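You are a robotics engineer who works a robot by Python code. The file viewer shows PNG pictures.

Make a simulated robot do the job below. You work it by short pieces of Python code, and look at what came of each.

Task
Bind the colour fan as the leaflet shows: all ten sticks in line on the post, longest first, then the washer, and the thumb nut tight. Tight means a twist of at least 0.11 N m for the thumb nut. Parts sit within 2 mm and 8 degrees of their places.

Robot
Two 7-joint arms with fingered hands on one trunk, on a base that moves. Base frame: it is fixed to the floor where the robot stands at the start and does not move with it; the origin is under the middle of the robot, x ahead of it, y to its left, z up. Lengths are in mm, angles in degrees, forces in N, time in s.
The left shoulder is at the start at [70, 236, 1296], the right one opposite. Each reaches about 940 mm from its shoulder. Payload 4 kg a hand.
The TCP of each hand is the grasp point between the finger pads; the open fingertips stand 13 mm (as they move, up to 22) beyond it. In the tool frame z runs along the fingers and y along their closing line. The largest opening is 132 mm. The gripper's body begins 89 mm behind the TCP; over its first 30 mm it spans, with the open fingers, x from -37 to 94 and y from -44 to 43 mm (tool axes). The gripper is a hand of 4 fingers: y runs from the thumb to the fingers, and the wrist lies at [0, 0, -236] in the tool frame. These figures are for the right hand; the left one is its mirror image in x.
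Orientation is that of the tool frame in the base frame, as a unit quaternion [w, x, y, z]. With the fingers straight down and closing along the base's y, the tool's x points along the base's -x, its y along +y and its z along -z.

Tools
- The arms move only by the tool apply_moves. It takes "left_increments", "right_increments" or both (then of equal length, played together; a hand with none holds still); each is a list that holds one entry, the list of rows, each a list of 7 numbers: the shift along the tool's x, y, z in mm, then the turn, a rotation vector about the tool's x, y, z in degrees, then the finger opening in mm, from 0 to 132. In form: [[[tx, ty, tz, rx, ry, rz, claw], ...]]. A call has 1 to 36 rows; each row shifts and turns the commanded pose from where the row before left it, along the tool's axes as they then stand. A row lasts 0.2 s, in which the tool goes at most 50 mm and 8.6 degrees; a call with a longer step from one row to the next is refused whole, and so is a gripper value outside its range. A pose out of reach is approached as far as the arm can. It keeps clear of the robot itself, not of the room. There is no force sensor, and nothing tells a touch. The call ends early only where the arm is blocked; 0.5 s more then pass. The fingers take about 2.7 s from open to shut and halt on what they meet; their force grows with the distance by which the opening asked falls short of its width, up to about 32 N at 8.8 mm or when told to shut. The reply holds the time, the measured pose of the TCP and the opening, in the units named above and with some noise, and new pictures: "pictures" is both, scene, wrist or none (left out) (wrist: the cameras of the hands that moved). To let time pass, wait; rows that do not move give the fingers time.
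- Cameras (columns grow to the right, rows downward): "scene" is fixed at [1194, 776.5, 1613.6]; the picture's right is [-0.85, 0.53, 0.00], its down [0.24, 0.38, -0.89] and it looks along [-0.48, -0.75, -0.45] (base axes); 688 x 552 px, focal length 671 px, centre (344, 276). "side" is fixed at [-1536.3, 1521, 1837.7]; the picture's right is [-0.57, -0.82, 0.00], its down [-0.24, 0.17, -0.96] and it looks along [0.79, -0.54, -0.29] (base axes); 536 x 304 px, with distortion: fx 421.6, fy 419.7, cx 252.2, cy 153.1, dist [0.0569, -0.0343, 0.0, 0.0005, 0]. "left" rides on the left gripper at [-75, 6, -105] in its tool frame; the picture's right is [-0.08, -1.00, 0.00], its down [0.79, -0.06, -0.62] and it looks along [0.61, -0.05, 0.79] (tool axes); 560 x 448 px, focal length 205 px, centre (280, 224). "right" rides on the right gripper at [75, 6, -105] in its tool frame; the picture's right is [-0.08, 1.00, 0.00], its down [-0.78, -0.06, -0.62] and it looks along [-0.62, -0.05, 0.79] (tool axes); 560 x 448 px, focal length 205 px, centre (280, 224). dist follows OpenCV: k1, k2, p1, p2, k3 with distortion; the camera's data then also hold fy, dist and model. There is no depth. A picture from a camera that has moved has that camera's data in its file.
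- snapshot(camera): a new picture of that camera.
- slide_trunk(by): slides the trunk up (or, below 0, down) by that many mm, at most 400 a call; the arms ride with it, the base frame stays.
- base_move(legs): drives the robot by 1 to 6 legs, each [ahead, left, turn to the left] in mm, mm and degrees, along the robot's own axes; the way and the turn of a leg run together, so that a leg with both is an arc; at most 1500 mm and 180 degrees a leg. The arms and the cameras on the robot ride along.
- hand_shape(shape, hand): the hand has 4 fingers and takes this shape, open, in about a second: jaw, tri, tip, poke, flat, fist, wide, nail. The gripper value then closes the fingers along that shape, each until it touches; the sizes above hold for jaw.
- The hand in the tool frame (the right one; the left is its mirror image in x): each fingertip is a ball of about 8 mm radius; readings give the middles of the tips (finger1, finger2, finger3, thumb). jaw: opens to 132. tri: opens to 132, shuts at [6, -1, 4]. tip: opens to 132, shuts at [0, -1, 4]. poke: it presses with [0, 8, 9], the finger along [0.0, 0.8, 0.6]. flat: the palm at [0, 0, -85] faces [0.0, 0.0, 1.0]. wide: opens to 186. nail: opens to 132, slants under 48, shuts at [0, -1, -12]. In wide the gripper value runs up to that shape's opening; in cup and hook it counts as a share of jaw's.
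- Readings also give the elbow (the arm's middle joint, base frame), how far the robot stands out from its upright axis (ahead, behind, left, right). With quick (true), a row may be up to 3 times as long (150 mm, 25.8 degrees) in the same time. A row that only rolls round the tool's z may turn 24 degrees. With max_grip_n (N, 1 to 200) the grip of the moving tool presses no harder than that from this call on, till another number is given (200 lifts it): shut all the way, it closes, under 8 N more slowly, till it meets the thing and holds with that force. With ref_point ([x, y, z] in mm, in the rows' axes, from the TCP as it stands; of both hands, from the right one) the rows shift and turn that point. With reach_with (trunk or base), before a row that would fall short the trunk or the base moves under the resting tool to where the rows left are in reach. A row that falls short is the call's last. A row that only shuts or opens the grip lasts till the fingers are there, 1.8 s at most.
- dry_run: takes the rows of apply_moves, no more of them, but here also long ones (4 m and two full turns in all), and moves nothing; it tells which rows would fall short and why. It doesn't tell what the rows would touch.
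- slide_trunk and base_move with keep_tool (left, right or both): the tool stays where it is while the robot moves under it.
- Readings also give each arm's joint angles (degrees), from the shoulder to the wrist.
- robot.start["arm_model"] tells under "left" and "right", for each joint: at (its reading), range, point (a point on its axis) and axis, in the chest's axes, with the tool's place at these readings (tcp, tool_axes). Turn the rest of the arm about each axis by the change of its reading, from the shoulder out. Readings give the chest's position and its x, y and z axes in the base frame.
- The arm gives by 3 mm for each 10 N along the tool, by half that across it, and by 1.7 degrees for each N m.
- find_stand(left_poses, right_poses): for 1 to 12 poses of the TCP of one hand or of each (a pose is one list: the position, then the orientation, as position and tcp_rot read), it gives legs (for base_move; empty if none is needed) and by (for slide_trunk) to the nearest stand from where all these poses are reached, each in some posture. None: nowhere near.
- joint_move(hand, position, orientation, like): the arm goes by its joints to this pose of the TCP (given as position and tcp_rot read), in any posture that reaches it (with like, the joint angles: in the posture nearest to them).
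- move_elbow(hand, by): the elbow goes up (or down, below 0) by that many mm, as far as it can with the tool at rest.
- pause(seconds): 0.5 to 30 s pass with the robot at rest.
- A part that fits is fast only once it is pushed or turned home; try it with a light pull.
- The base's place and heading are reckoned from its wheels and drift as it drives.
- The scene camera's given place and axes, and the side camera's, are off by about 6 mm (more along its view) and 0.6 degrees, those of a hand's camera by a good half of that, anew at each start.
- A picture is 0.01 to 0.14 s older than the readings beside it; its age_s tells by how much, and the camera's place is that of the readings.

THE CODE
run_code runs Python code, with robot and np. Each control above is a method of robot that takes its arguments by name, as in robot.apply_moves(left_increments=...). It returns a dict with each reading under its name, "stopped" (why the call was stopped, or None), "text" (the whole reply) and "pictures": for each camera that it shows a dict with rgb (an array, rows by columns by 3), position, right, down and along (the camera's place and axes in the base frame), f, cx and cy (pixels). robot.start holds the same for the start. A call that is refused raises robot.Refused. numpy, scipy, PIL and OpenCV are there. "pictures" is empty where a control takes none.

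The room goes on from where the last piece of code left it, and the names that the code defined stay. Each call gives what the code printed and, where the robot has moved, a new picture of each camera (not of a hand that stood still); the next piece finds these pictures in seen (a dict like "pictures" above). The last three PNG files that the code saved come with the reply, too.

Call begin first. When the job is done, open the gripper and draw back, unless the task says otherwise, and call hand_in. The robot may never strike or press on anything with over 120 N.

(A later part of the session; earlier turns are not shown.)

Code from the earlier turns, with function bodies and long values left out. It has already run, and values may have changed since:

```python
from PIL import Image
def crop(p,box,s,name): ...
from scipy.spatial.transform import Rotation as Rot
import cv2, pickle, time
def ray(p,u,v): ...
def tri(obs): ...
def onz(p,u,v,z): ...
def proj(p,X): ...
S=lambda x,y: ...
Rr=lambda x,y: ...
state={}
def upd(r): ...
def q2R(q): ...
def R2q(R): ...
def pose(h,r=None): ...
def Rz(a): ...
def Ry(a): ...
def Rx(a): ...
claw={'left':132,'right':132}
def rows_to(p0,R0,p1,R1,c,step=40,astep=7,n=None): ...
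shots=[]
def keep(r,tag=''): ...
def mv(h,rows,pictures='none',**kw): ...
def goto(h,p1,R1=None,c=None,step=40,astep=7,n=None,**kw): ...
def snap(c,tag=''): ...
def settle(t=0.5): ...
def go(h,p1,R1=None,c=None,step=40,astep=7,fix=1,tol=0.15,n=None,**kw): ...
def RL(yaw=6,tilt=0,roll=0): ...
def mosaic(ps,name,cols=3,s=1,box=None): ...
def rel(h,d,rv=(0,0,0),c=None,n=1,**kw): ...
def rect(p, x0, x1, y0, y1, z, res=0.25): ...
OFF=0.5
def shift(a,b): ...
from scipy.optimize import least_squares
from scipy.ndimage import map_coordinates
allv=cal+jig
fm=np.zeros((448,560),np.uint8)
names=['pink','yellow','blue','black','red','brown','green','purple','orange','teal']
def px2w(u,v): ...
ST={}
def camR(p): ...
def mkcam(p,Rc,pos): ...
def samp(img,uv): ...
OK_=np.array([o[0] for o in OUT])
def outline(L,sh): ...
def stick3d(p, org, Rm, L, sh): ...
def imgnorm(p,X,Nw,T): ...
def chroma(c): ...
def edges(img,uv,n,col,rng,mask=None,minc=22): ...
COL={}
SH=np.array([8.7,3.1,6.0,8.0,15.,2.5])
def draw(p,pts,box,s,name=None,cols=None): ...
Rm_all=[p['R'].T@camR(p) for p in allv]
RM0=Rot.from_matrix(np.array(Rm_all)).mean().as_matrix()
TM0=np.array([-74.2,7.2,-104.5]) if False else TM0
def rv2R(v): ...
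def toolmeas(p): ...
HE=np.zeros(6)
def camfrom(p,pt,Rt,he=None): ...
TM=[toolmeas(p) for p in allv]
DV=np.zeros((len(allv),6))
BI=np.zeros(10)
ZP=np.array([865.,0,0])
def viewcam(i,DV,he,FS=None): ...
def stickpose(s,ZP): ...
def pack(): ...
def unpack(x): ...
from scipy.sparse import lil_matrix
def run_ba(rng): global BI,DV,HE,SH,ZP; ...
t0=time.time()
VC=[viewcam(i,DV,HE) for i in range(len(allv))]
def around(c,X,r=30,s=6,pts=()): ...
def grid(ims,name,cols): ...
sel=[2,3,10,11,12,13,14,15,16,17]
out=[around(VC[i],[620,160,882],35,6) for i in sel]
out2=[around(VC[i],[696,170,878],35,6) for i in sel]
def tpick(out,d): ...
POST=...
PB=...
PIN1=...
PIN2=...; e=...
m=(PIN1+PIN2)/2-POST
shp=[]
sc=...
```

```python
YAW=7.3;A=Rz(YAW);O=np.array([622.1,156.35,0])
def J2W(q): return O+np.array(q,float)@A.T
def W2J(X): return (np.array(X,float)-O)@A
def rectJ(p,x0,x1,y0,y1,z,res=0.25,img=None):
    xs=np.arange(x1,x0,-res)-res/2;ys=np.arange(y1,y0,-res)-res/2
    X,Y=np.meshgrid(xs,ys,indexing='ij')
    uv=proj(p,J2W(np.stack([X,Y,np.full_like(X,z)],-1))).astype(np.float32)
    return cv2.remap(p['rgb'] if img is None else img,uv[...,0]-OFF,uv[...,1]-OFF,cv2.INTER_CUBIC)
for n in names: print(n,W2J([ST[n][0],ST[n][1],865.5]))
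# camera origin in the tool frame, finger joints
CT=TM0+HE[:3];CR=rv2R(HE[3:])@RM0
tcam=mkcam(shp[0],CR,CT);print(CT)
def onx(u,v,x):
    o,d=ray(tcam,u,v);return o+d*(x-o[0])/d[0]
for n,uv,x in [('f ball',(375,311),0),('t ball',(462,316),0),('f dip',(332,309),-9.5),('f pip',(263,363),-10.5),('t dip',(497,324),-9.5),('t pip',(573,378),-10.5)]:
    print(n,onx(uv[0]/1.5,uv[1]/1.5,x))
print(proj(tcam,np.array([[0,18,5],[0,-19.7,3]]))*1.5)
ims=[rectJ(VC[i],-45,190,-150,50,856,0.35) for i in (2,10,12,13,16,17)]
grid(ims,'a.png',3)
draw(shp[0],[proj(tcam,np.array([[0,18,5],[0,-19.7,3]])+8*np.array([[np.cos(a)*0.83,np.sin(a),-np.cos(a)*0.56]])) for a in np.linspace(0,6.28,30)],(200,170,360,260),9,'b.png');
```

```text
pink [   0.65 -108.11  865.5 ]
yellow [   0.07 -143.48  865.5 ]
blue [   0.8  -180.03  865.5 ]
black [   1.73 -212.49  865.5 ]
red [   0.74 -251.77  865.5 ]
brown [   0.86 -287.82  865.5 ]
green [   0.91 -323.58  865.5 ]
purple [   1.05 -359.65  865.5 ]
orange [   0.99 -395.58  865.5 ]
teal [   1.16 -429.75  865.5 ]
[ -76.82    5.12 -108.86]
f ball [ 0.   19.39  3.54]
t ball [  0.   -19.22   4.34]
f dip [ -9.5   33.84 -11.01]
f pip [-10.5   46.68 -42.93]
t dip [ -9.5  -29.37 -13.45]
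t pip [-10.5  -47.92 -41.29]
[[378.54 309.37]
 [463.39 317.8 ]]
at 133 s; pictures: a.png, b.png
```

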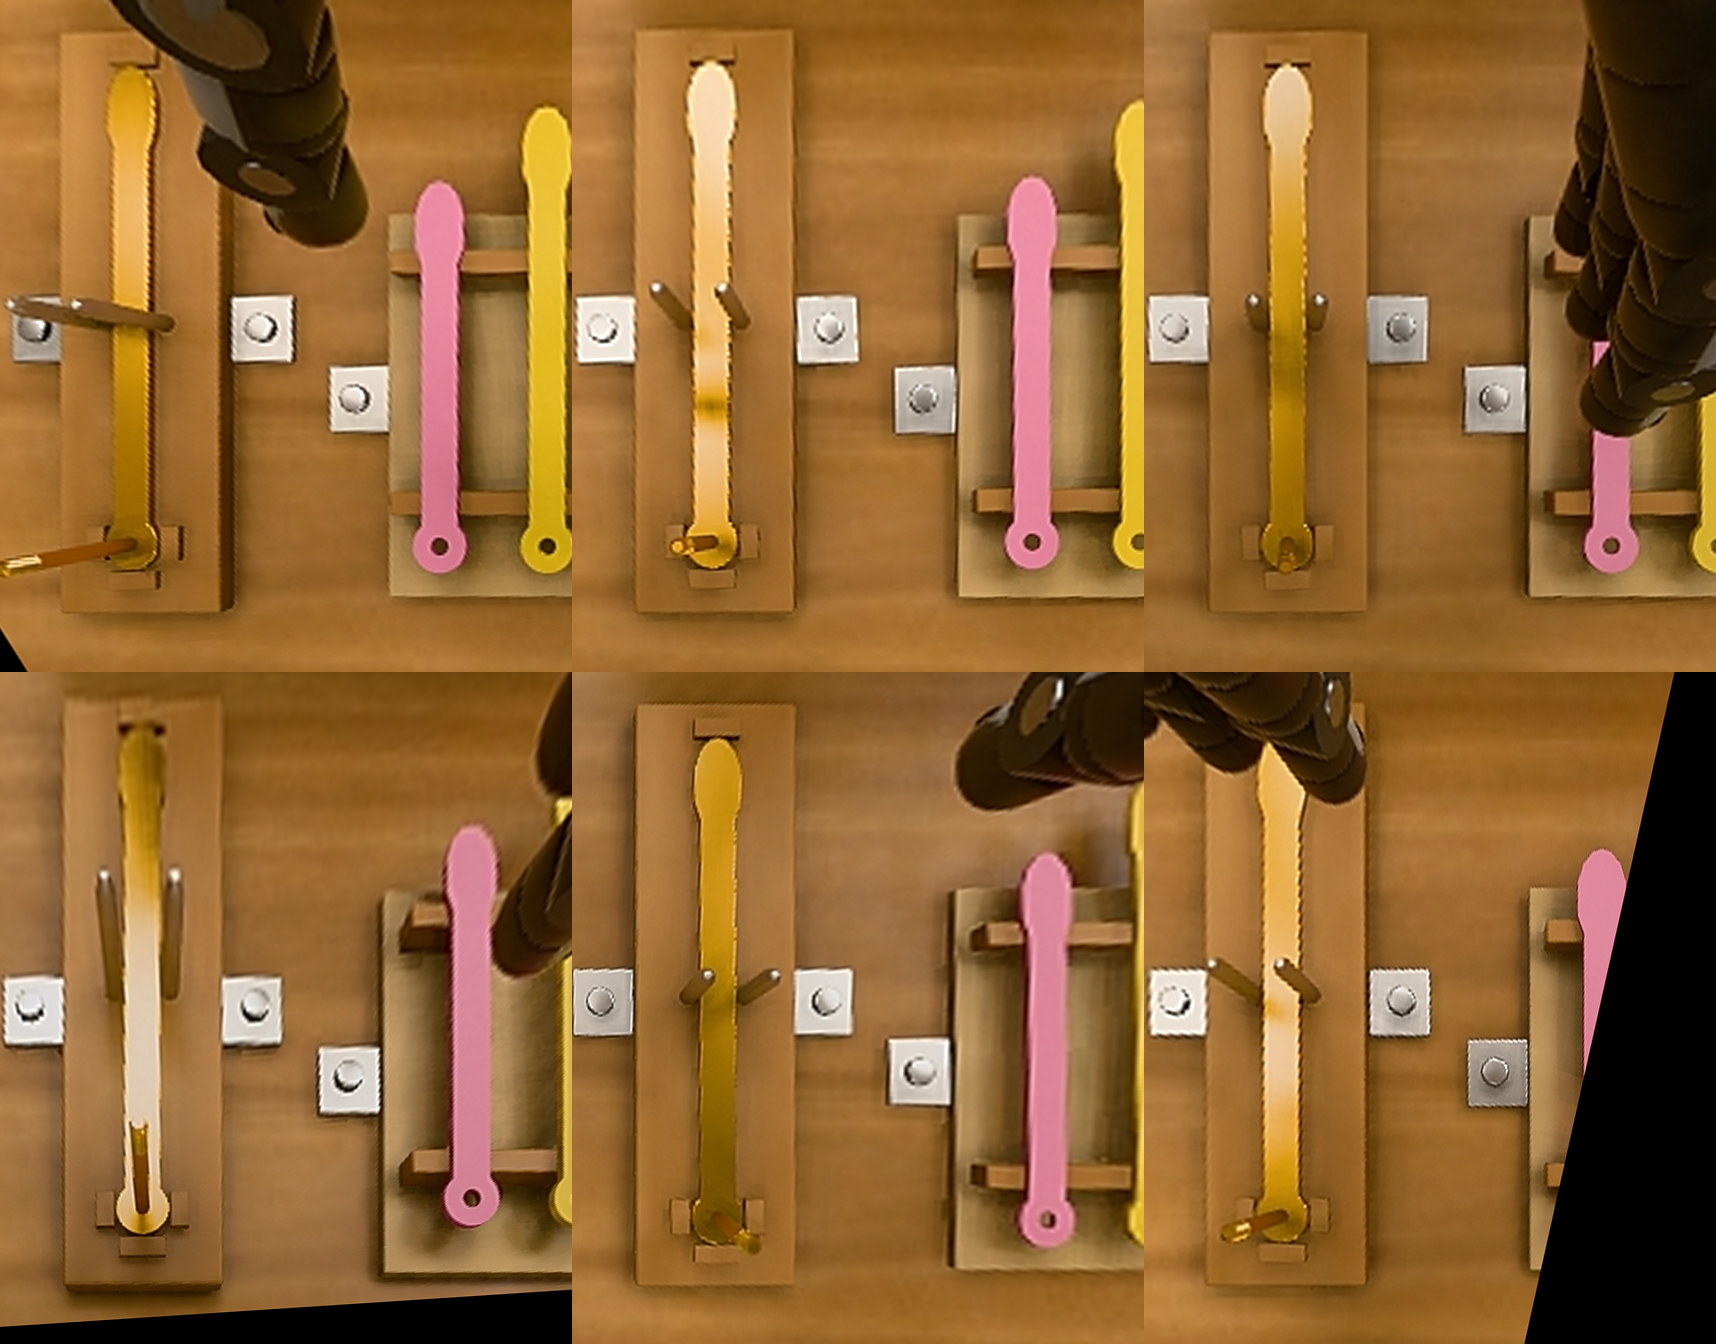

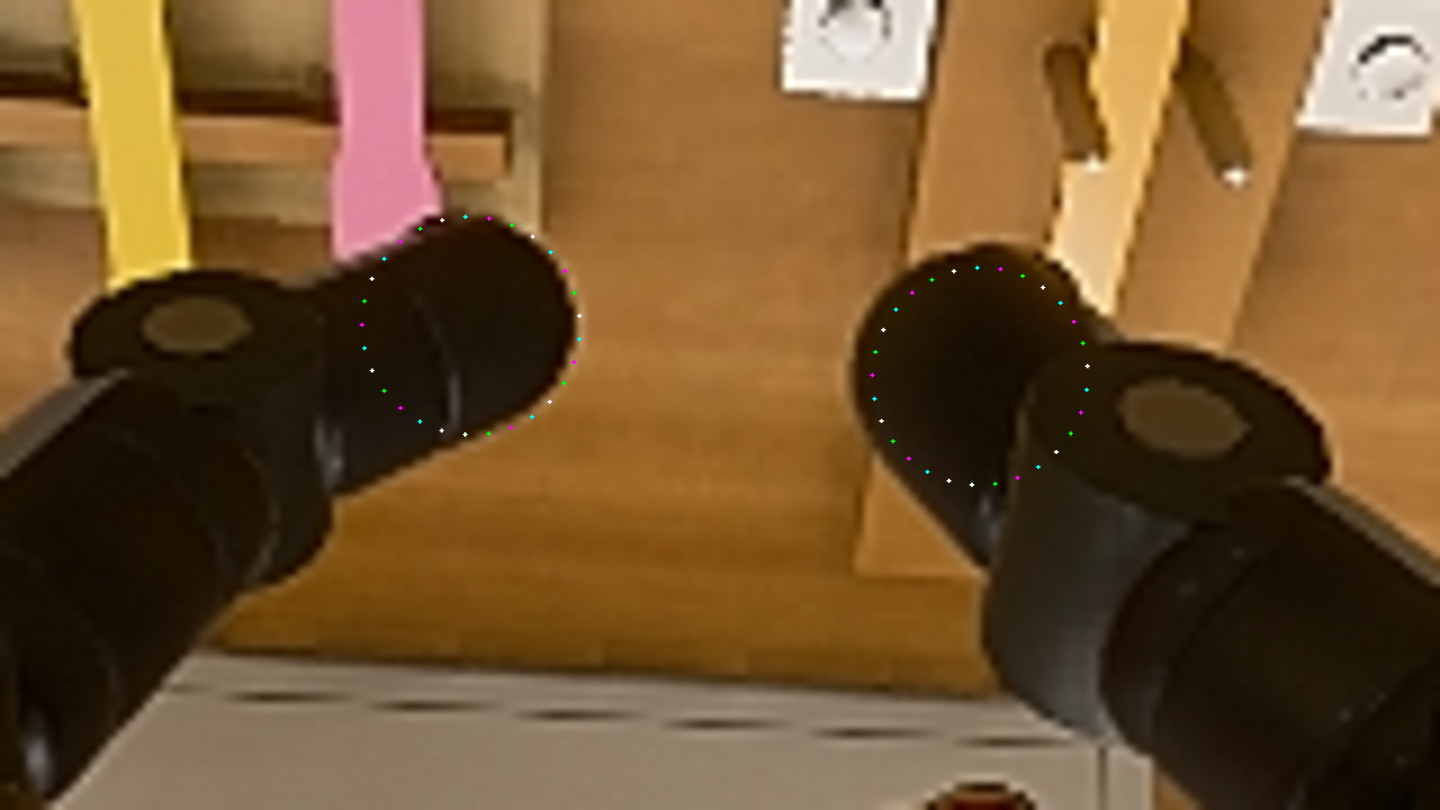

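```python
def rp(d,x1=190,y1=50,z=856,res=0.35):
    obs=[]
    for i,(u,v) in d.items():
        X=J2W([x1-v*res,y1-u*res,z]);obs.append((VC[i],*proj(VC[i],X)))
    X,e=tri(obs);return W2J(X),e
print('rack near',*rp({2:(390,596),10:(387,596),12:(384,595),13:(384,600),16:(382,595)}))
print('rack far',*rp({2:(389,215),10:(386,215),12:(384,217),13:(385,220),16:(382,218),17:(386,216)}))
print('jig near',*rp({2:(61,609),10:(64,610),12:(65,610),13:(64,611),16:(65,612),17:(62,612)}))
print('jig far',*rp({2:(61,33),10:(64,31),12:(65,33),13:(63,26),16:(65,33)}))
print('plate',*rp({2:(329,431),10:(322,432),12:(319,432),13:(318,442),16:(316,432),17:(322,434)}))
# table height by photo-consistency of the wood grain
def hp_(im,s1=1.5,s2=10):
    g=np.log(im.astype(np.float32).sum(-1)+30);return cv2.GaussianBlur(g,(0,0),s1)-cv2.GaussianBlur(g,(0,0),s2)
for z in range(844,856,1):
    I=[hp_(rectJ(VC[i],-40,50,-85,-35,z,0.5))[10:-10,10:-10].ravel() for i in (2,3,10,11,12,13,14,17)]
    print(z,np.round(np.corrcoef(I).mean(),3),end='; ')
ims=[rectJ(VC[i],-30,110,-520,-400,866,0.25) for i in (0,1,4,6,7,9)]
grid(ims,'a.png',3)
```

```text
rack near [-19.01 -85.52 853.6 ] [0.3, 0.3, 0.2, 0.1, 0.2]
rack far [115.07 -85.3  854.23] [0.3, 0.5, 0.3, 0.3, 0.7, 0.2]
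jig near [-23.58  27.45 856.89] [0.7, 0.3, 0.4, 0.6, 0.3, 0.5]
jig far [177.55  27.22 857.62] [0.2, 0.3, 0.3, 0.5, 0.3]
plate [ 38.89 -62.82 851.77] [0.3, 0.5, 0.0, 0.4, 0.1, 0.5]
844 0.32; 845 0.357; 846 0.402; 847 0.453; 848 0.51; 849 0.571; 850 0.632; 851 0.686; 852 0.719; 853 0.72; 854 0.688; 855 0.636;
at 133 s; pictures: a.png
```

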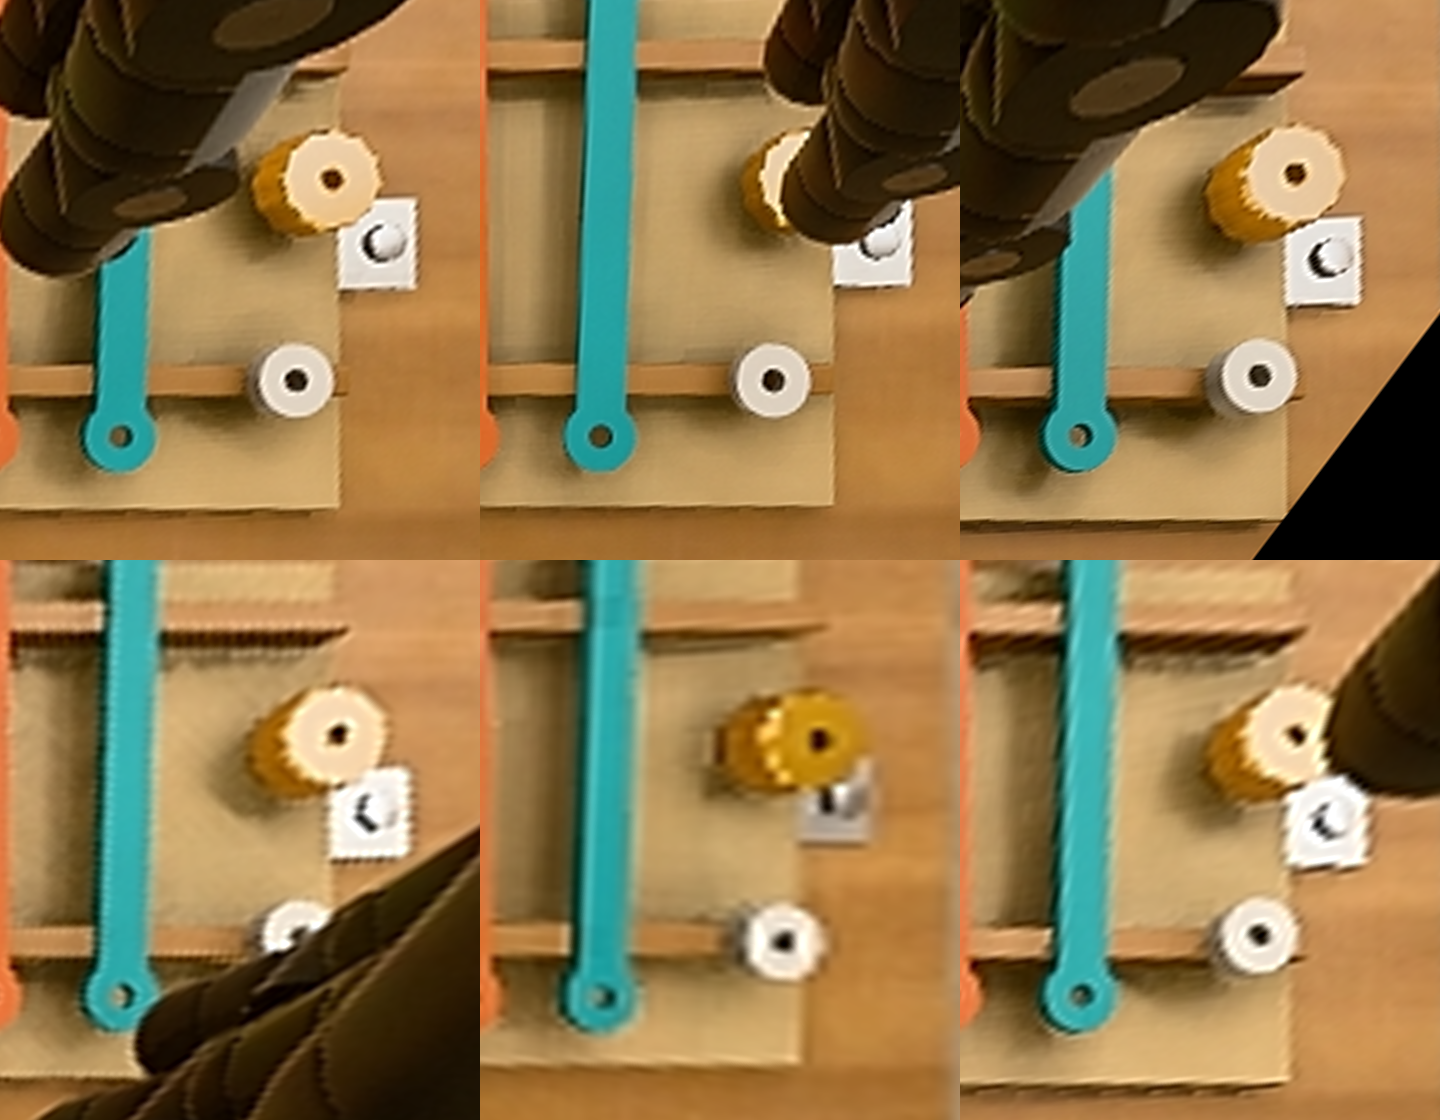

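```python
GT=np.array([0,-0.15,4.05]);ROLL=-3.5;GX=52.
def RG(yaw=YAW,tilt=0,roll=0): return RL(yaw,tilt,ROLL+roll)
def tcp_for(Gw,R): return np.array(Gw,float)-R@GT
def shot(tag=''):
    p=snap('left',tag);pt,Rt=toolmeas(p);c=camfrom(p,pt,Rt);c['pt']=pt;c['Rt']=Rt;return c
upd(robot.hand_shape(shape='tip',hand='left'));claw['left']=132
mv('left',[[0,0,0,0,0,0,14]])
go('left',tcp_for(J2W([GX,0,930]),RG()),RG(),fix=0)
refs=[shot('ref')]
for z in (915,905):
    go('left',tcp_for(J2W([GX,0,z]),RG()),RG(),fix=0,step=10);refs.append(shot('ref'))
for c in refs: print(W2J(c['pt']+c['Rt']@GT),state['left_joint angles'])
c=refs[-1]
draw(c,[proj(c,np.array([POST,PB,PIN1,PIN2]))],(120,0,480,300),4,'a.png');
```

```text
[ 52.87   2.86 928.2 ] [104.9, 57.9, -124.2, 103.6, -64.6, 4.8, 51.5]
[ 52.65  -1.75 917.47] [104.9, 57.9, -124.2, 103.6, -64.6, 4.8, 51.5]
[ 50.07   0.99 905.41] [104.9, 57.9, -124.2, 103.6, -64.6, 4.8, 51.5]
at 141 s; pictures: scene, left, side, a.png
```

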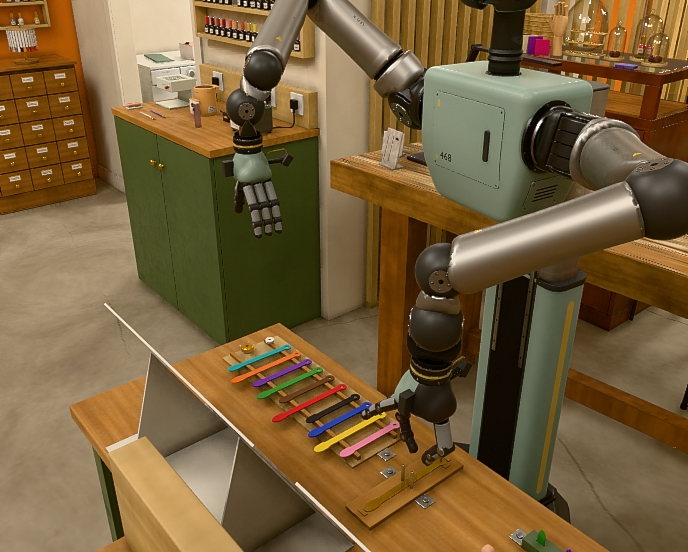

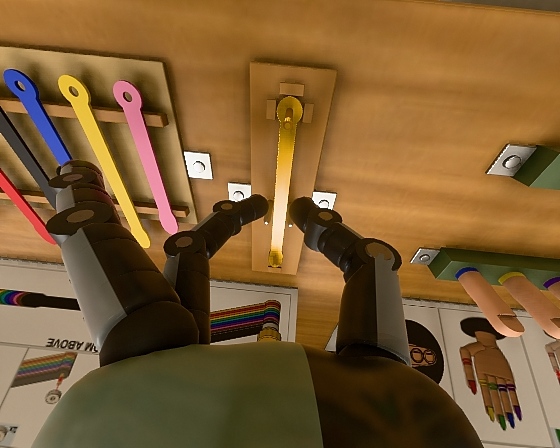

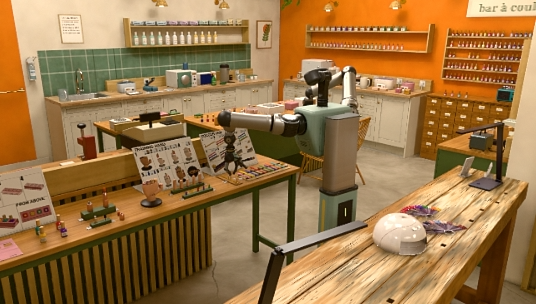

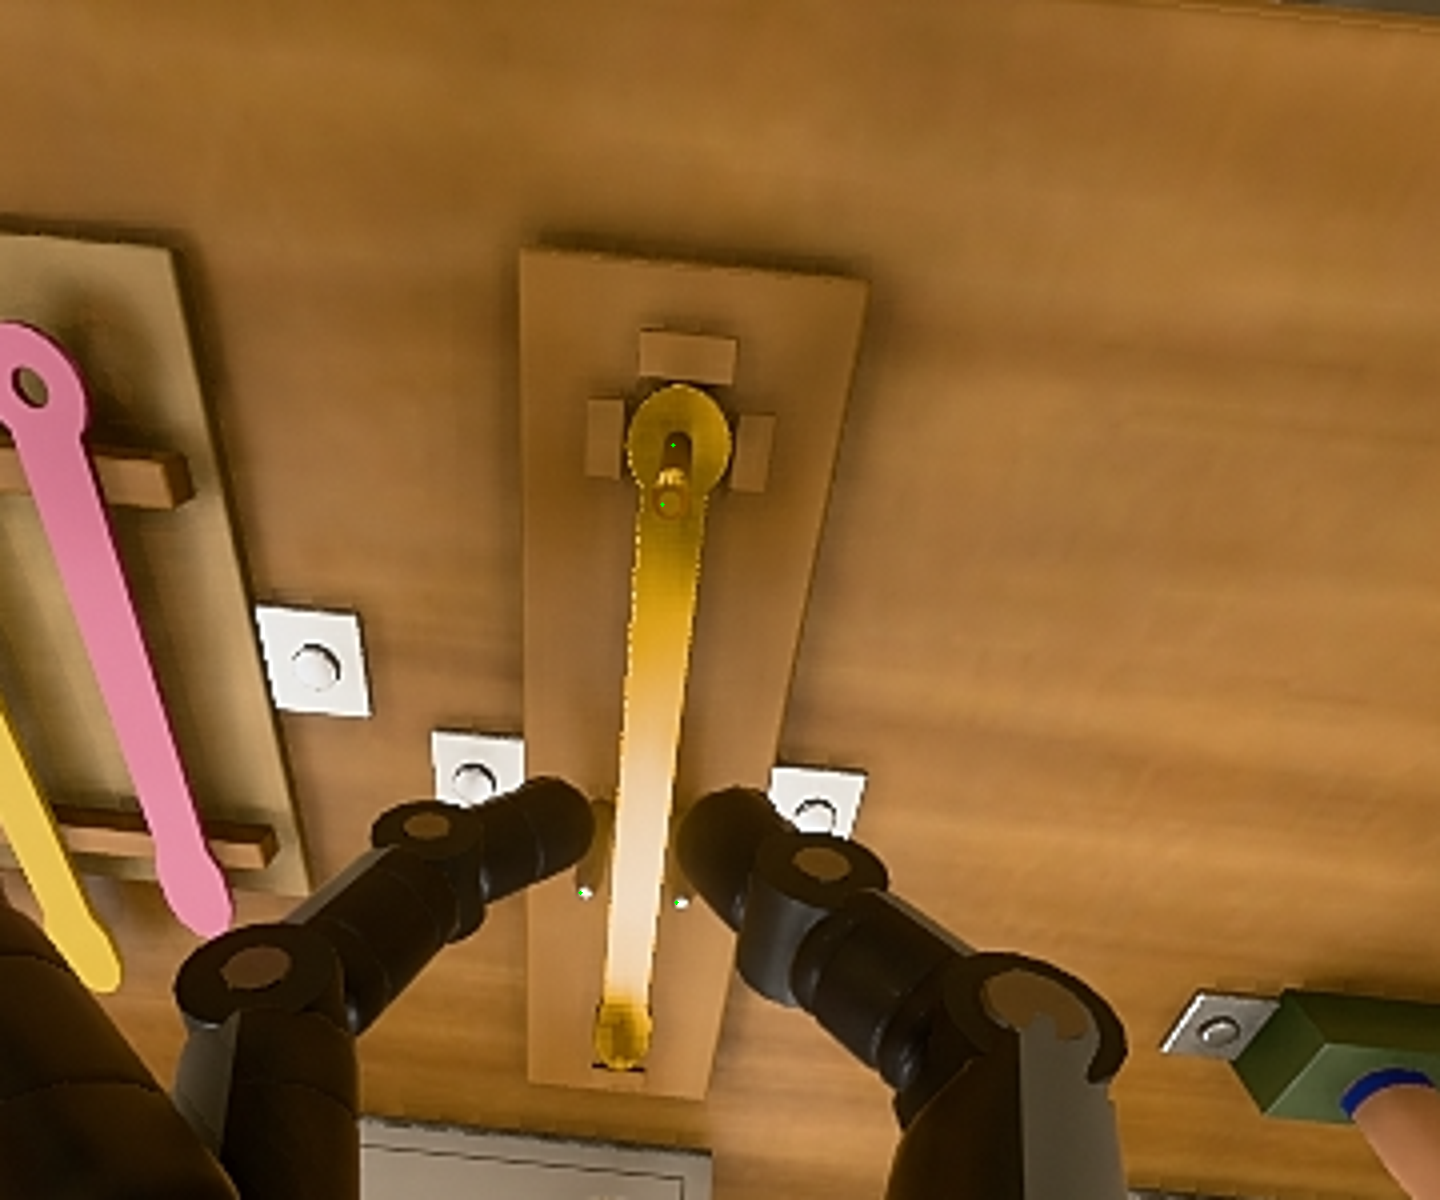

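```python
def hmap(q):
    x,y=q[...,0],q[...,1];z=np.full(x.shape,850.)
    return z
BOX=[(-24.5,178.5,-28.5,28.5,858.),(-20,116,-489,-84.5,854.),(38,63,-86,-62,852.),(63,89,-50,-27,852.),(63,89,27,50,852.)]
def backproj(c,uv):
    d=c['along']+c['right']*((uv[:,:1]-c['cx'])/c['f'])+c['down']*((uv[:,1:]-c['cy'])/c['f'])
    o=c['position'];X=o+d*((850-o[2])/d[:,2:])
    for x0,x1,y0,y1,z in BOX[::-1]:
        Y=o+d*((z-o[2])/d[:,2:]);q=W2J(Y);m=(q[:,0]>x0)&(q[:,0]<x1)&(q[:,1]>y0)&(q[:,1]<y1);X[m]=Y[m]
    return X,d[:,2]<-0.2
def lum(rgb): return np.log(rgb.astype(np.float32)@np.array([.3,.59,.11],np.float32)+10)
def bp(rgb,s):
    g=lum(rgb);return cv2.GaussianBlur(g,(0,0),s)-cv2.GaussianBlur(g,(0,0),s*2.5)
handm=np.zeros((448,560),np.uint8)
cv2.fillPoly(handm,[np.array([(30,448),(35,190),(45,150),(110,150),(125,215),(160,215),(205,188),(262,183),(262,150),(255,85),(322,85),(310,150),(308,185),(330,195),(370,215),(415,235),(420,340),(560,448)])],1)
def jigmask(q):
    x,y=q[:,0],q[:,1]
    m=(x>-62)&(x<125)&(y>-100)&(y<130)
    m&=~((np.abs(y)<21)&(x>-19))
    m&=~((y<-88)&(x>6))
    m&=~((y<-93)&(x>-13))
    return m
class Ref:
    def __init__(s,c,maskf=jigmask,hm=handm):
        s.c=c;v,u=np.mgrid[6:442,6:554];uv=np.c_[u.ravel(),v.ravel()]
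        X,ok=backproj(c,uv+OFF);ok&=maskf(W2J(X))&(hm[uv[:,1],uv[:,0]]==0)
        s.L={}
        for sg in (2.5,0.9):
            B=bp(c['rgb'],sg);g=np.hypot(*np.gradient(B))[uv[:,1],uv[:,0]]
            k=np.where(ok)[0];k=k[np.argsort(-g[k])[:5000]]
            s.L[sg]=(X[k],B[uv[k,1],uv[k,0]])
def adj(c,d):
    Rd=rv2R(d[3:]);pt=c['pt']+d[:3];Rt=Rd@c['Rt'];o=camfrom(c,pt,Rt);o['pt']=pt;o['Rt']=Rt;return o
def locate(c,refl,hm=handm,pr=(.6,.05)):
    d=np.zeros(6);sig=np.array([pr[0]]*3+[pr[1]]*3)
    for sg in (2.5,0.9):
        B=bp(c['rgb'],sg);gy,gx=np.gradient(B)
        X=np.vstack([r.L[sg][0] for r in refl]);b=np.concatenate([r.L[sg][1] for r in refl])
        for it in range(7):
            cc=adj(c,d);uv=proj(cc,X);ui=np.clip(uv.astype(int),0,[559,447])
            ok=(uv[:,0]>5)&(uv[:,0]<555)&(uv[:,1]>5)&(uv[:,1]<443)&(hm[ui[:,1],ui[:,0]]==0)
            co=[uv[ok,1]-OFF,uv[ok,0]-OFF];I,Gx,Gy=[map_coordinates(a,co,order=1) for a in(B,gx,gy)]
            J=np.stack([((proj(adj(c,d+e*0.01),X[ok])-uv[ok])/0.01*np.c_[Gx,Gy]).sum(1) for e in np.eye(6)],1)
            r=I-b[ok];s=1.5*np.median(np.abs(r))+1e-4;w=1/(1+(r/(2*s))**2)/s**2/(40*len(refl))
            H=J.T@(J*w[:,None])+np.diag(1/sig**2);d=d-np.linalg.solve(H,J.T@(w*r)+d/sig**2)
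    o=adj(c,d);o['d']=d;o['ncc']=np.corrcoef(I,b[ok])[0,1];return o
for i in (10,11,12):
    VC[i]['pt']=TM[i][0]+DV[i,:3];VC[i]['Rt']=rv2R(DV[i,3:])@TM[i][1]
R0s=[Ref(VC[i],hm=fm) for i in (10,11,12)]
for c in refs:
    for rr in ([R0s[0]],[R0s[1]],[R0s[2]],R0s):
        o=locate(c,rr);print(o['d'],round(o['ncc'],2),proj(o,POST))
refs=[locate(c,R0s) for c in refs]
ims=[around(c,POST,14,18,[[POST+2.5*np.array([np.cos(a),np.sin(a),0]) for a in np.linspace(0,6.28,13)]+[POST]])[0] for c in refs]
grid(ims,'a.png',3)
```

```text
[ 0.34 -0.05  0.2  -0.   -0.   -0.02] 0.82 [284.91 111.33]
[ 0.28 -0.25  0.23  0.01 -0.   -0.02] 0.97 [285.2  111.51]
[ 0.33 -0.47 -0.08  0.   -0.01 -0.04] 0.92 [285.54 111.59]
[ 0.3  -0.27  0.15  0.   -0.   -0.03] 0.91 [285.24 111.5 ]
[-0.34  0.19 -0.33  0.    0.01 -0.02] 0.83 [291.28 117.39]
[-0.41 -0.01 -0.41  0.01  0.02 -0.01] 0.98 [291.6  117.64]
[-0.44 -0.17 -0.53  0.01  0.   -0.02] 0.92 [291.83 117.81]
[-0.4  -0.02 -0.43  0.01  0.01 -0.02] 0.92 [291.61 117.63]
[ 0.69 -0.7  -0.03 -0.01  0.   -0.  ] 0.81 [287.2 125.1]
[ 0.69 -0.92 -0.13 -0.    0.01  0.01] 0.98 [287.63 125.25]
[ 0.43 -1.04 -0.06 -0.   -0.    0.01] 0.91 [287.74 125.79]
[ 0.67 -0.92 -0.12 -0.01  0.    0.  ] 0.91 [287.61 125.29]
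at 141 s; pictures: a.png
```

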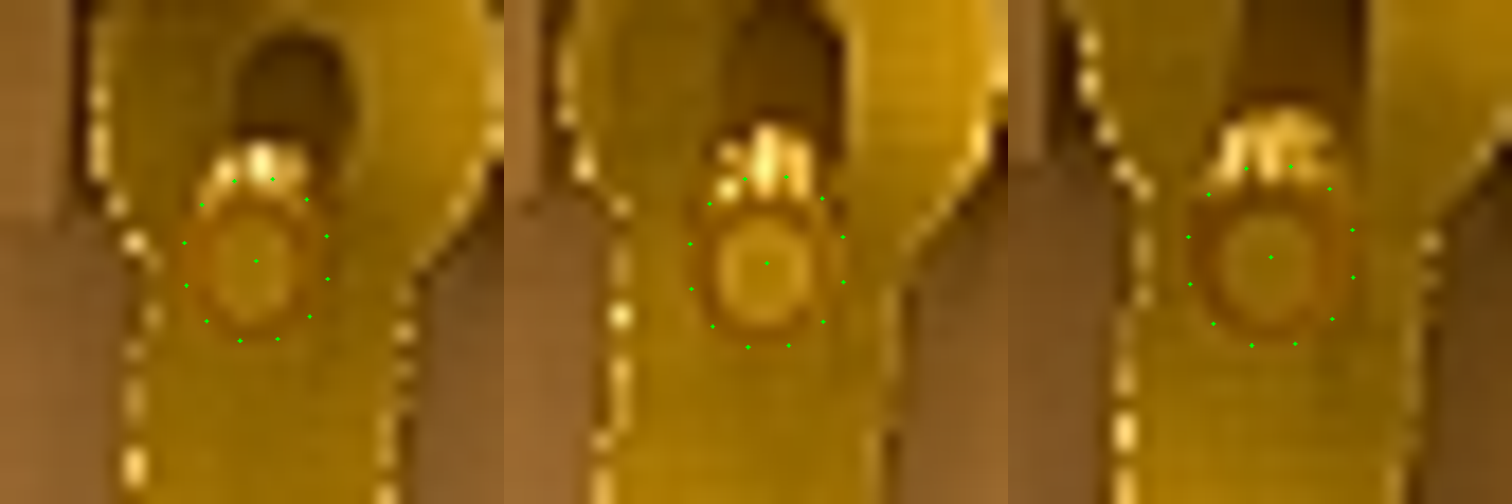

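```python
POST=POST+A@np.array([0.15,-0.12,0])
RJ=[Ref(refs[2]),Ref(refs[1])]
def loc(tag=''): return locate(shot(tag),RJ)
def G(c): return W2J(c['pt']+c['Rt']@GT)
def relJ(d,rv=(0,0,0),n=1,c=None,**kw):
    r=rel('left',A@np.array(d,float),A@np.array(rv,float),c=c,n=n,**kw);settle();return r
c=loc();g0=G(c);cum=np.zeros(3);print(g0)
for d,n in [((2,0,0),1),((0.5,0,0),1),((0.5,0,0),1),((-0.5,0,0),1),((-0.5,0,0),1),((0,0.5,0),1),((0,0.5,0),1),((0,-0.5,0),1),((0,-0.5,0),1),((0,0,-2),1),((0,0,-2),1),((0,0,-2),1),((0,0,-2),1),((0,0,-5),2),((0,0,-5),2),((0,0,10),2),((0,0,8),2),((0,0,10),1),((0,0,-10),4),((0,0,-4),4)]:
    relJ(d,n=n);cum+=d;c=loc();print(d,'err',G(c)-g0-cum,'rot',Rot.from_matrix(c['Rt']@RG().T).as_rotvec(degrees=True),round(c['ncc'],2),state['chest position'])
```

```text
[ 50.62  -0.01 905.28]
(2, 0, 0) err [-0.69 -1.12 -0.96] rot [ 0.01  0.11 -0.01] 0.98 [178.5, -184.4, 1290.7]
(0.5, 0, 0) err [-0.04 -0.24 -0.38] rot [ 0.    0.11 -0.02] 0.98 [178.3, -184.0, 1288.8]
(0.5, 0, 0) err [-0.13 -0.79 -0.39] rot [ 0.    0.1  -0.03] 0.98 [178.3, -184.0, 1288.8]
(-0.5, 0, 0) err [ 0.03 -0.56 -0.39] rot [ 0.01  0.11 -0.02] 0.98 [178.3, -184.0, 1288.8]
(-0.5, 0, 0) err [ 0.23 -0.36 -0.3 ] rot [ 0.    0.11 -0.02] 0.98 [178.3, -184.0, 1288.8]
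(0, 0.5, 0) err [-0.06 -0.67 -0.28] rot [-0.01  0.12 -0.02] 0.98 [178.3, -184.0, 1288.8]
(0, 0.5, 0) err [-0.35 -1.01 -0.26] rot [ 0.01  0.11 -0.01] 0.97 [178.3, -184.0, 1288.8]
(0, -0.5, 0) err [-0.35 -0.52 -0.26] rot [ 0.01  0.11 -0.01] 0.97 [178.3, -184.0, 1288.8]
(0, -0.5, 0) err [-0.35 -0.03 -0.28] rot [ 0.01  0.11 -0.01] 0.97 [178.3, -184.0, 1288.8]
(0, 0, -2) err [ 0.1  -0.49 -0.25] rot [-0.03  0.11 -0.02] 0.98 [178.3, -184.0, 1288.8]
(0, 0, -2) err [-0.18 -0.39 -0.25] rot [ 0.02  0.13 -0.01] 0.98 [178.3, -184.0, 1288.8]
(0, 0, -2) err [ 0.3  -0.92 -0.27] rot [ 0.    0.11 -0.02] 0.98 [178.3, -184.0, 1288.8]
(0, 0, -2) err [ 0.02 -0.72 -0.27] rot [-0.01  0.13 -0.  ] 0.98 [178.3, -184.0, 1288.8]
(0, 0, -5) err [ 0.11 -1.13 -0.82] rot [ 0.03  0.04 -0.01] 0.97 [178.3, -184.0, 1288.8]
(0, 0, -5) err [ 0.07 -1.48 -0.34] rot [-0.    0.07 -0.02] 0.97 [178.3, -184.0, 1288.8]
(0, 0, 10) err [-0.02 -0.29 -1.24] rot [0.03 0.06 0.01] 0.98 [178.5, -184.2, 1295.3]
(0, 0, 8) err [-0.14 -1.19 -1.1 ] rot [ 0.01  0.13 -0.  ] 0.98 [178.5, -184.3, 1295.3]
(0, 0, 10) err [-0.42 -1.08 -2.14] rot [ 0.02  0.1  -0.01] 0.98 [178.6, -184.3, 1295.3]
(0, 0, -10) err [-0.27 -0.35  0.53] rot [-0.    0.1  -0.01] 0.98 [178.5, -184.3, 1295.3]
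(0, 0, -4) err [-0.42  0.78 -1.48] rot [-0.02  0.09 -0.01] 0.98 [178.5, -184.3, 1295.3]
at 162 s; pictures: scene, left, side
```

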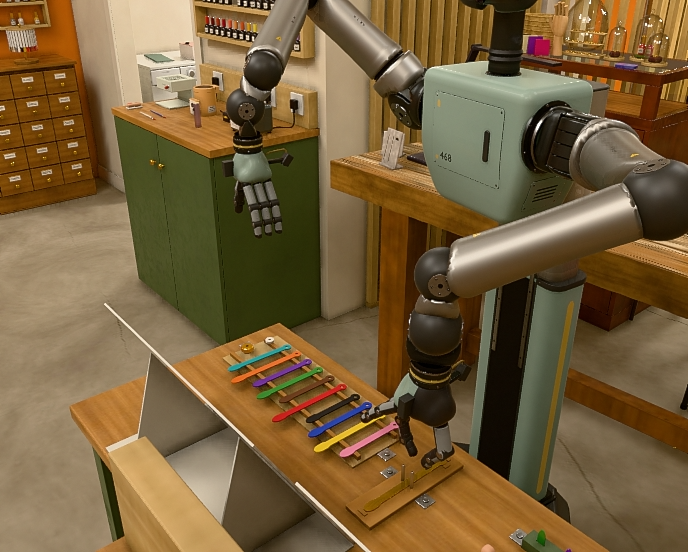

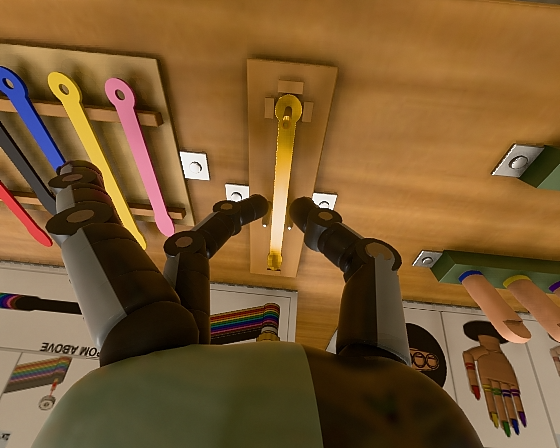

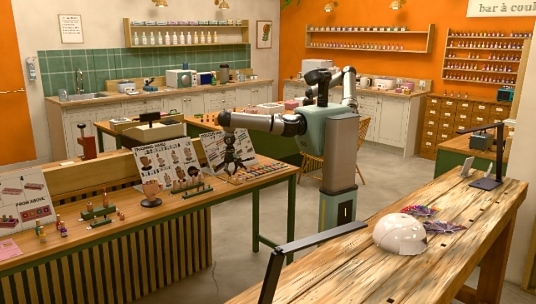

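```python
CMD={'R':rv2R([0.0,0.105,-0.01])@RG()}
CMD['p']=tcp_for(J2W(g0+cum+np.array([-0.1,-0.6,-0.5])),CMD['R'])
def cgo(p1,R1=None,c=None,step=40,astep=7,n=None,wait=0.5,**kw):
    R1=CMD['R'] if R1 is None else R1;p1=np.array(p1,float)
    r=mv('left',rows_to(CMD['p'],CMD['R'],p1,R1,claw['left'] if c is None else c,step,astep,n),**kw)
    CMD['p'],CMD['R']=p1,R1
    if r.get('stopped'): raise RuntimeError(r['text'])
    if wait: settle(wait)
    e=np.linalg.norm(pose('left')[0]-p1)
    if wait and e>4: print('cgo: off by',pose('left')[0]-p1,r['text'][-300:])
    return r
def GC(): return W2J(CMD['p']+CMD['R']@GT)
def ggo(g,R1=None,**kw):
    R1=CMD['R'] if R1 is None else R1
    return cgo(tcp_for(J2W(g),R1),R1,**kw)
def gstep(d,**kw): return ggo(GC()+np.array(d,float),**kw)
def grip(w,rows=1,**kw):
    r=mv('left',[[0,0,0,0,0,0,w]]*rows,**kw);settle();return r
tipm=np.zeros((448,560),np.uint8)
cv2.fillPoly(tipm,[np.array([(30,448),(42,215),(48,170),(70,155),(104,160),(112,200),(135,240),(160,255),(160,232),(208,215),(212,198),(245,195),(262,190),(272,203),(268,218),(245,230),(214,270),(214,340),(335,340),(335,280),(305,250),(286,220),(287,198),(308,192),(345,212),(362,238),(402,245),(412,350),(490,448)])],1)
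left_on_rack=list(names)
def locrack(c,which=None,pr=(.6,.05)):
    d=np.zeros(6);sig=np.array([pr[0]]*3+[pr[1]]*3)
    for rng in (3,2,1.5):
        cc=adj(c,d);XS=[];OS=[];NS=[];BS=[]
        for n in which or left_on_rack:
            X,Nw,T=stick3d(cc,*stickpose(ST[n],ZP),ST[n][3],SH)
            if ((X-cc['position'])@cc['along']).min()<20:continue
            uv,nn=imgnorm(cc,X,Nw,T);o,ok=edges(c['rgb'],uv,nn,COL[n],rng,tipm);ok&=OK_!=1
            XS.append(X[ok]);OS.append(o[ok]);NS.append(nn[ok]);BS.append(np.full(ok.sum(),BI[names.index(n)]))
        X,o,nn,b=[np.concatenate(a) for a in(XS,OS,NS,BS)]
        f=lambda d:np.r_[(((o-proj(adj(c,d),X))*nn).sum(1)-b)/0.8,d/sig]
        d=least_squares(f,d,loss='soft_l1',f_scale=1.0).x
    o=adj(c,d);o['d']=d;o['n']=len(X);o['res']=np.median(np.abs(f(d)[:-6]))*0.8;return o
def target(n,gx=GX):
    org,Rm=stickpose(ST[n],ZP);return W2J(org+Rm[:,0]*gx),ST[n][2]
n='red';tg,yaw=target(n);print(tg,yaw)
gstep([0,0,20]);ggo([tg[0],tg[1],925],RG(yaw),c=17);ggo([tg[0],tg[1],890])
c=locrack(shot());print(G(c)-GC(),c['d'],c['n'],c['res'],state['left_gripper_width'])
ggo([tg[0],tg[1],877],step=5)
c=locrack(shot());print(G(c)-GC(),c['d'],c['n'],c['res'])
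draw(c,[proj(c,stick3d(c,*stickpose(ST[m],ZP),ST[m][3],SH)[0]) for m in('red','black','brown')],(150,60,430,300),5,'a.png');
```

```text
[  52.74 -251.74  865.47] 7.324945356154993
Traceback (most recent call last):
  File "code21", line 40, in <module>
    c=locrack(shot());print(G(c)-GC(),c['d'],c['n'],c['res'],state['left_gripper_width'])
  File "code21", line 35, in locrack
    o=adj(c,d);o['d']=d;o['n']=len(X);o['res']=np.median(np.abs(f(d)[:-6]))*0.8;return o
                                                                ~^^^
  File "code21", line 33, in <lambda>
    f=lambda d:np.r_[(((o-proj(adj(c,d),X))*nn).sum(1)-b)/0.8,d/sig]
                        ~^~~~~~~~~~~~~~~~~
TypeError: unsupported operand type(s) for -: 'dict' and 'float'
at 167 s; pictures: scene, left, side
```

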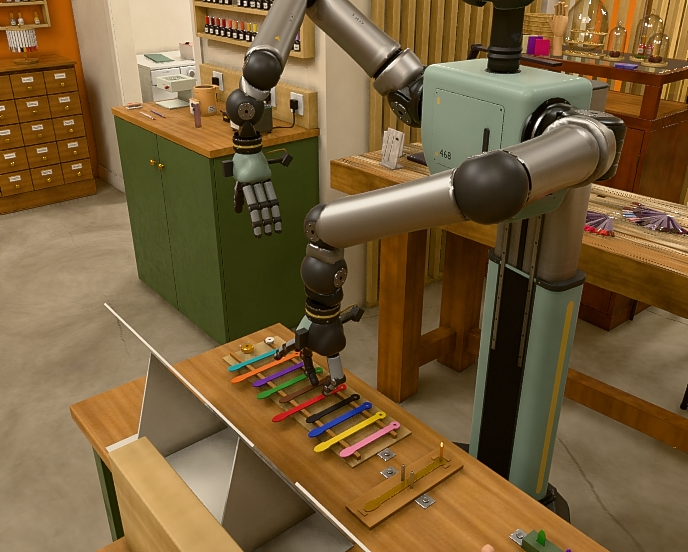

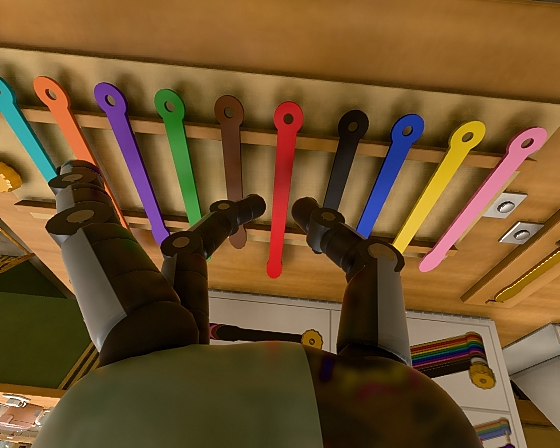

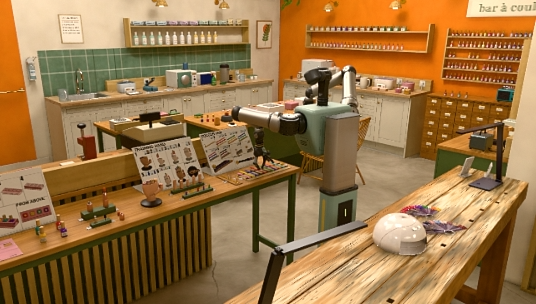

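```python
def locrack(c,which=None,pr=(.6,.05)):
    d=np.zeros(6);sig=np.array([pr[0]]*3+[pr[1]]*3)
    for rng in (3,2,1.5):
        cc=adj(c,d);XS=[];OS=[];NS=[];BS=[]
        for n in which or left_on_rack:
            X,Nw,T=stick3d(cc,*stickpose(ST[n],ZP),ST[n][3],SH)
            if ((X-cc['position'])@cc['along']).min()<20:continue
            uv,nn=imgnorm(cc,X,Nw,T);o,ok=edges(c['rgb'],uv,nn,COL[n],rng,tipm);ok&=OK_!=1
            XS.append(X[ok]);OS.append(o[ok]);NS.append(nn[ok]);BS.append(np.full(ok.sum(),BI[names.index(n)]))
        X,o,nn,b=[np.concatenate(a) for a in(XS,OS,NS,BS)]
        f=lambda d:np.r_[(((o-proj(adj(c,d),X))*nn).sum(1)-b)/0.8,d/sig]
        d=least_squares(f,d,loss='soft_l1',f_scale=1.0).x
    out=adj(c,d);out['d']=d;out['n']=len(X);out['res']=np.median(np.abs(f(d)[:-6]))*0.8;return out
c=locrack(shot());print(G(c)-GC(),c['d'],c['n'],c['res'],state['left_gripper_width'])
ggo([tg[0],tg[1],877],step=5)
c=locrack(shot());print(G(c)-GC(),c['d'],c['n'],c['res'],state['left_joint angles'])
draw(c,[proj(c,stick3d(c,*stickpose(ST[m],ZP),ST[m][3],SH)[0]) for m in('red','black','brown')],(150,60,430,300),5,'a.png');
```

```text
[-2.18  0.15 -0.76] [ 0.29  0.46 -0.29 -0.   -0.    0.05] 352 0.23017798336937043 17.9
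[-0.89  0.17 -0.24] [-0.69 -0.23 -0.17 -0.02 -0.04  0.09] 320 0.27873856996895324 [94.5, 23.3, -116.2, 94.3, -61.8, 2.7, 78.3]
at 168 s; pictures: scene, left, side, a.png
```

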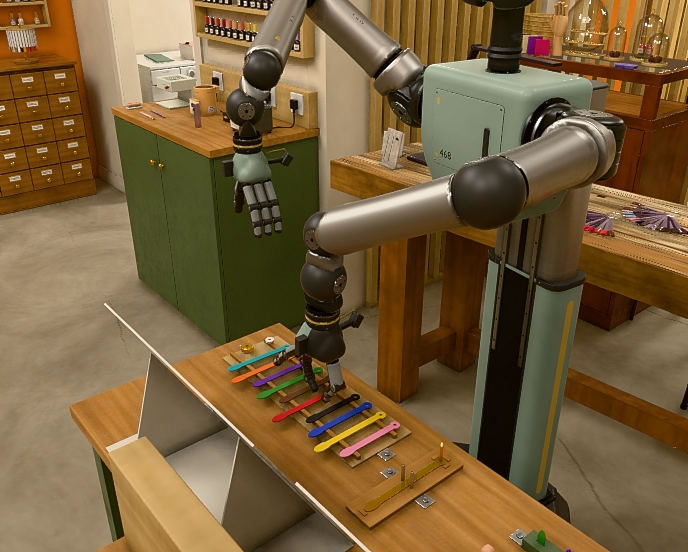

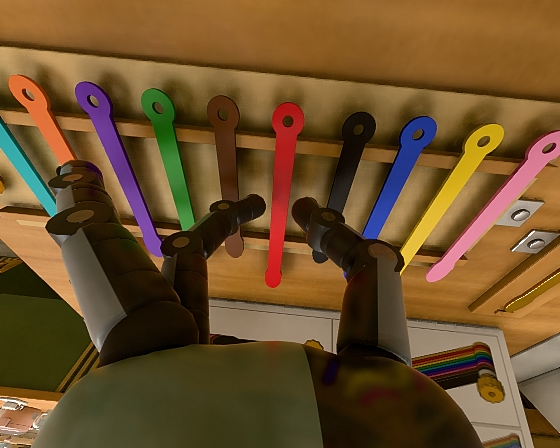

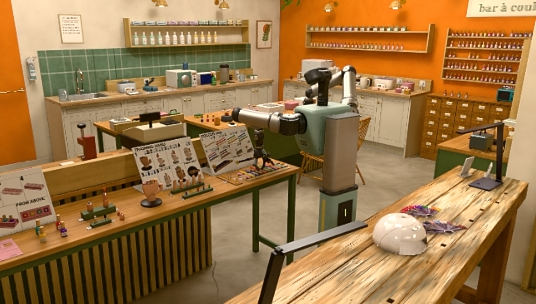

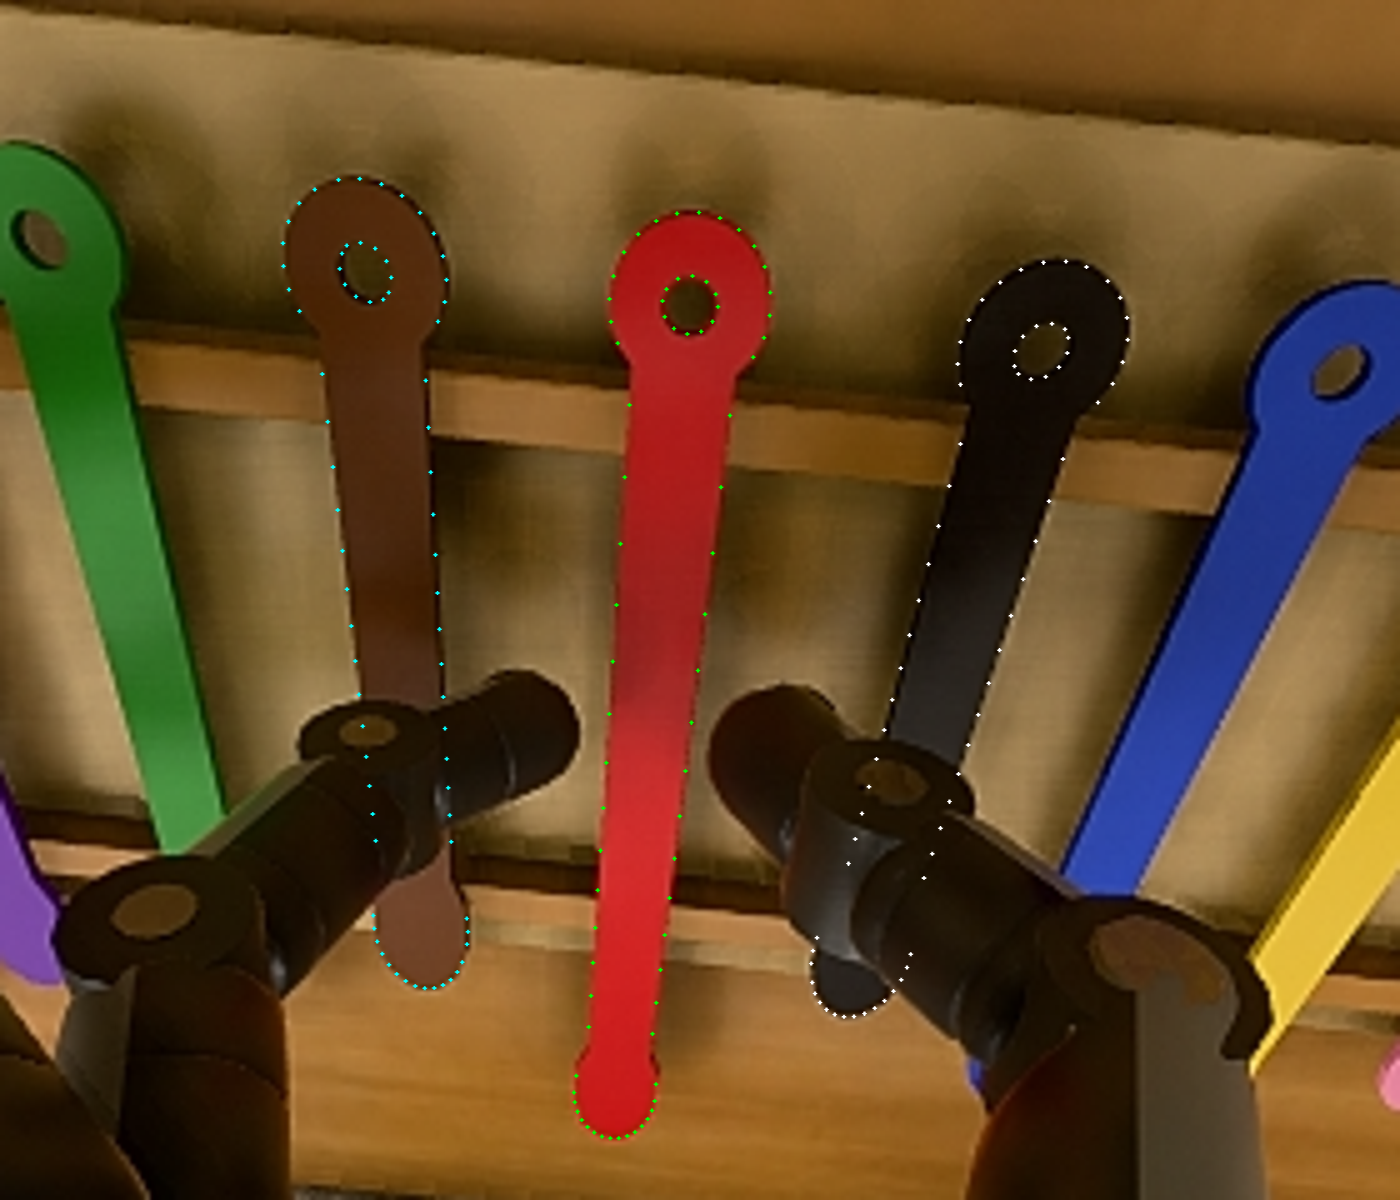

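```python
ggo([tg[0]+0.9,tg[1]+0.5,869],step=3)
c=locrack(shot());print(G(c)-tg)
e=tg+[0,0.4,0]-G(c);gstep(e,step=2)
c0=locrack(shot());print(G(c0)-tg,c0['d'])
grip(0,3,max_grip_n=10);print(state['left_gripper_width'],state['left_fingertips'])
c1=locrack(shot(),[m for m in left_on_rack if m!='red']);print(G(c1)-tg)
gstep([0,0,10],step=3)
c2=shot();print(state['left_gripper_width'],state['left_fingertips'])
grid([draw(k,[],(210,80,360,320),3.6) for k in(c0,c1,c2)],'a.png',3)
```

```text
[0.62 0.9  2.41]
[-0.68  0.67  1.03] [ 0.26 -0.15 -1.68 -0.01 -0.03  0.08]
7.4 [[-23.0, 78.5, 3.3], [0.3, 10.3, 4.8], [23.0, 82.9, 1.9], [-0.1, -12.8, 2.3]]
[-0.36  1.    0.9 ]
7.4 [[-22.5, 77.8, 4.2], [0.3, 10.3, 4.8], [23.5, 78.5, 3.8], [-0.1, -12.8, 2.3]]
at 176 s; pictures: scene, left, side, a.png
```

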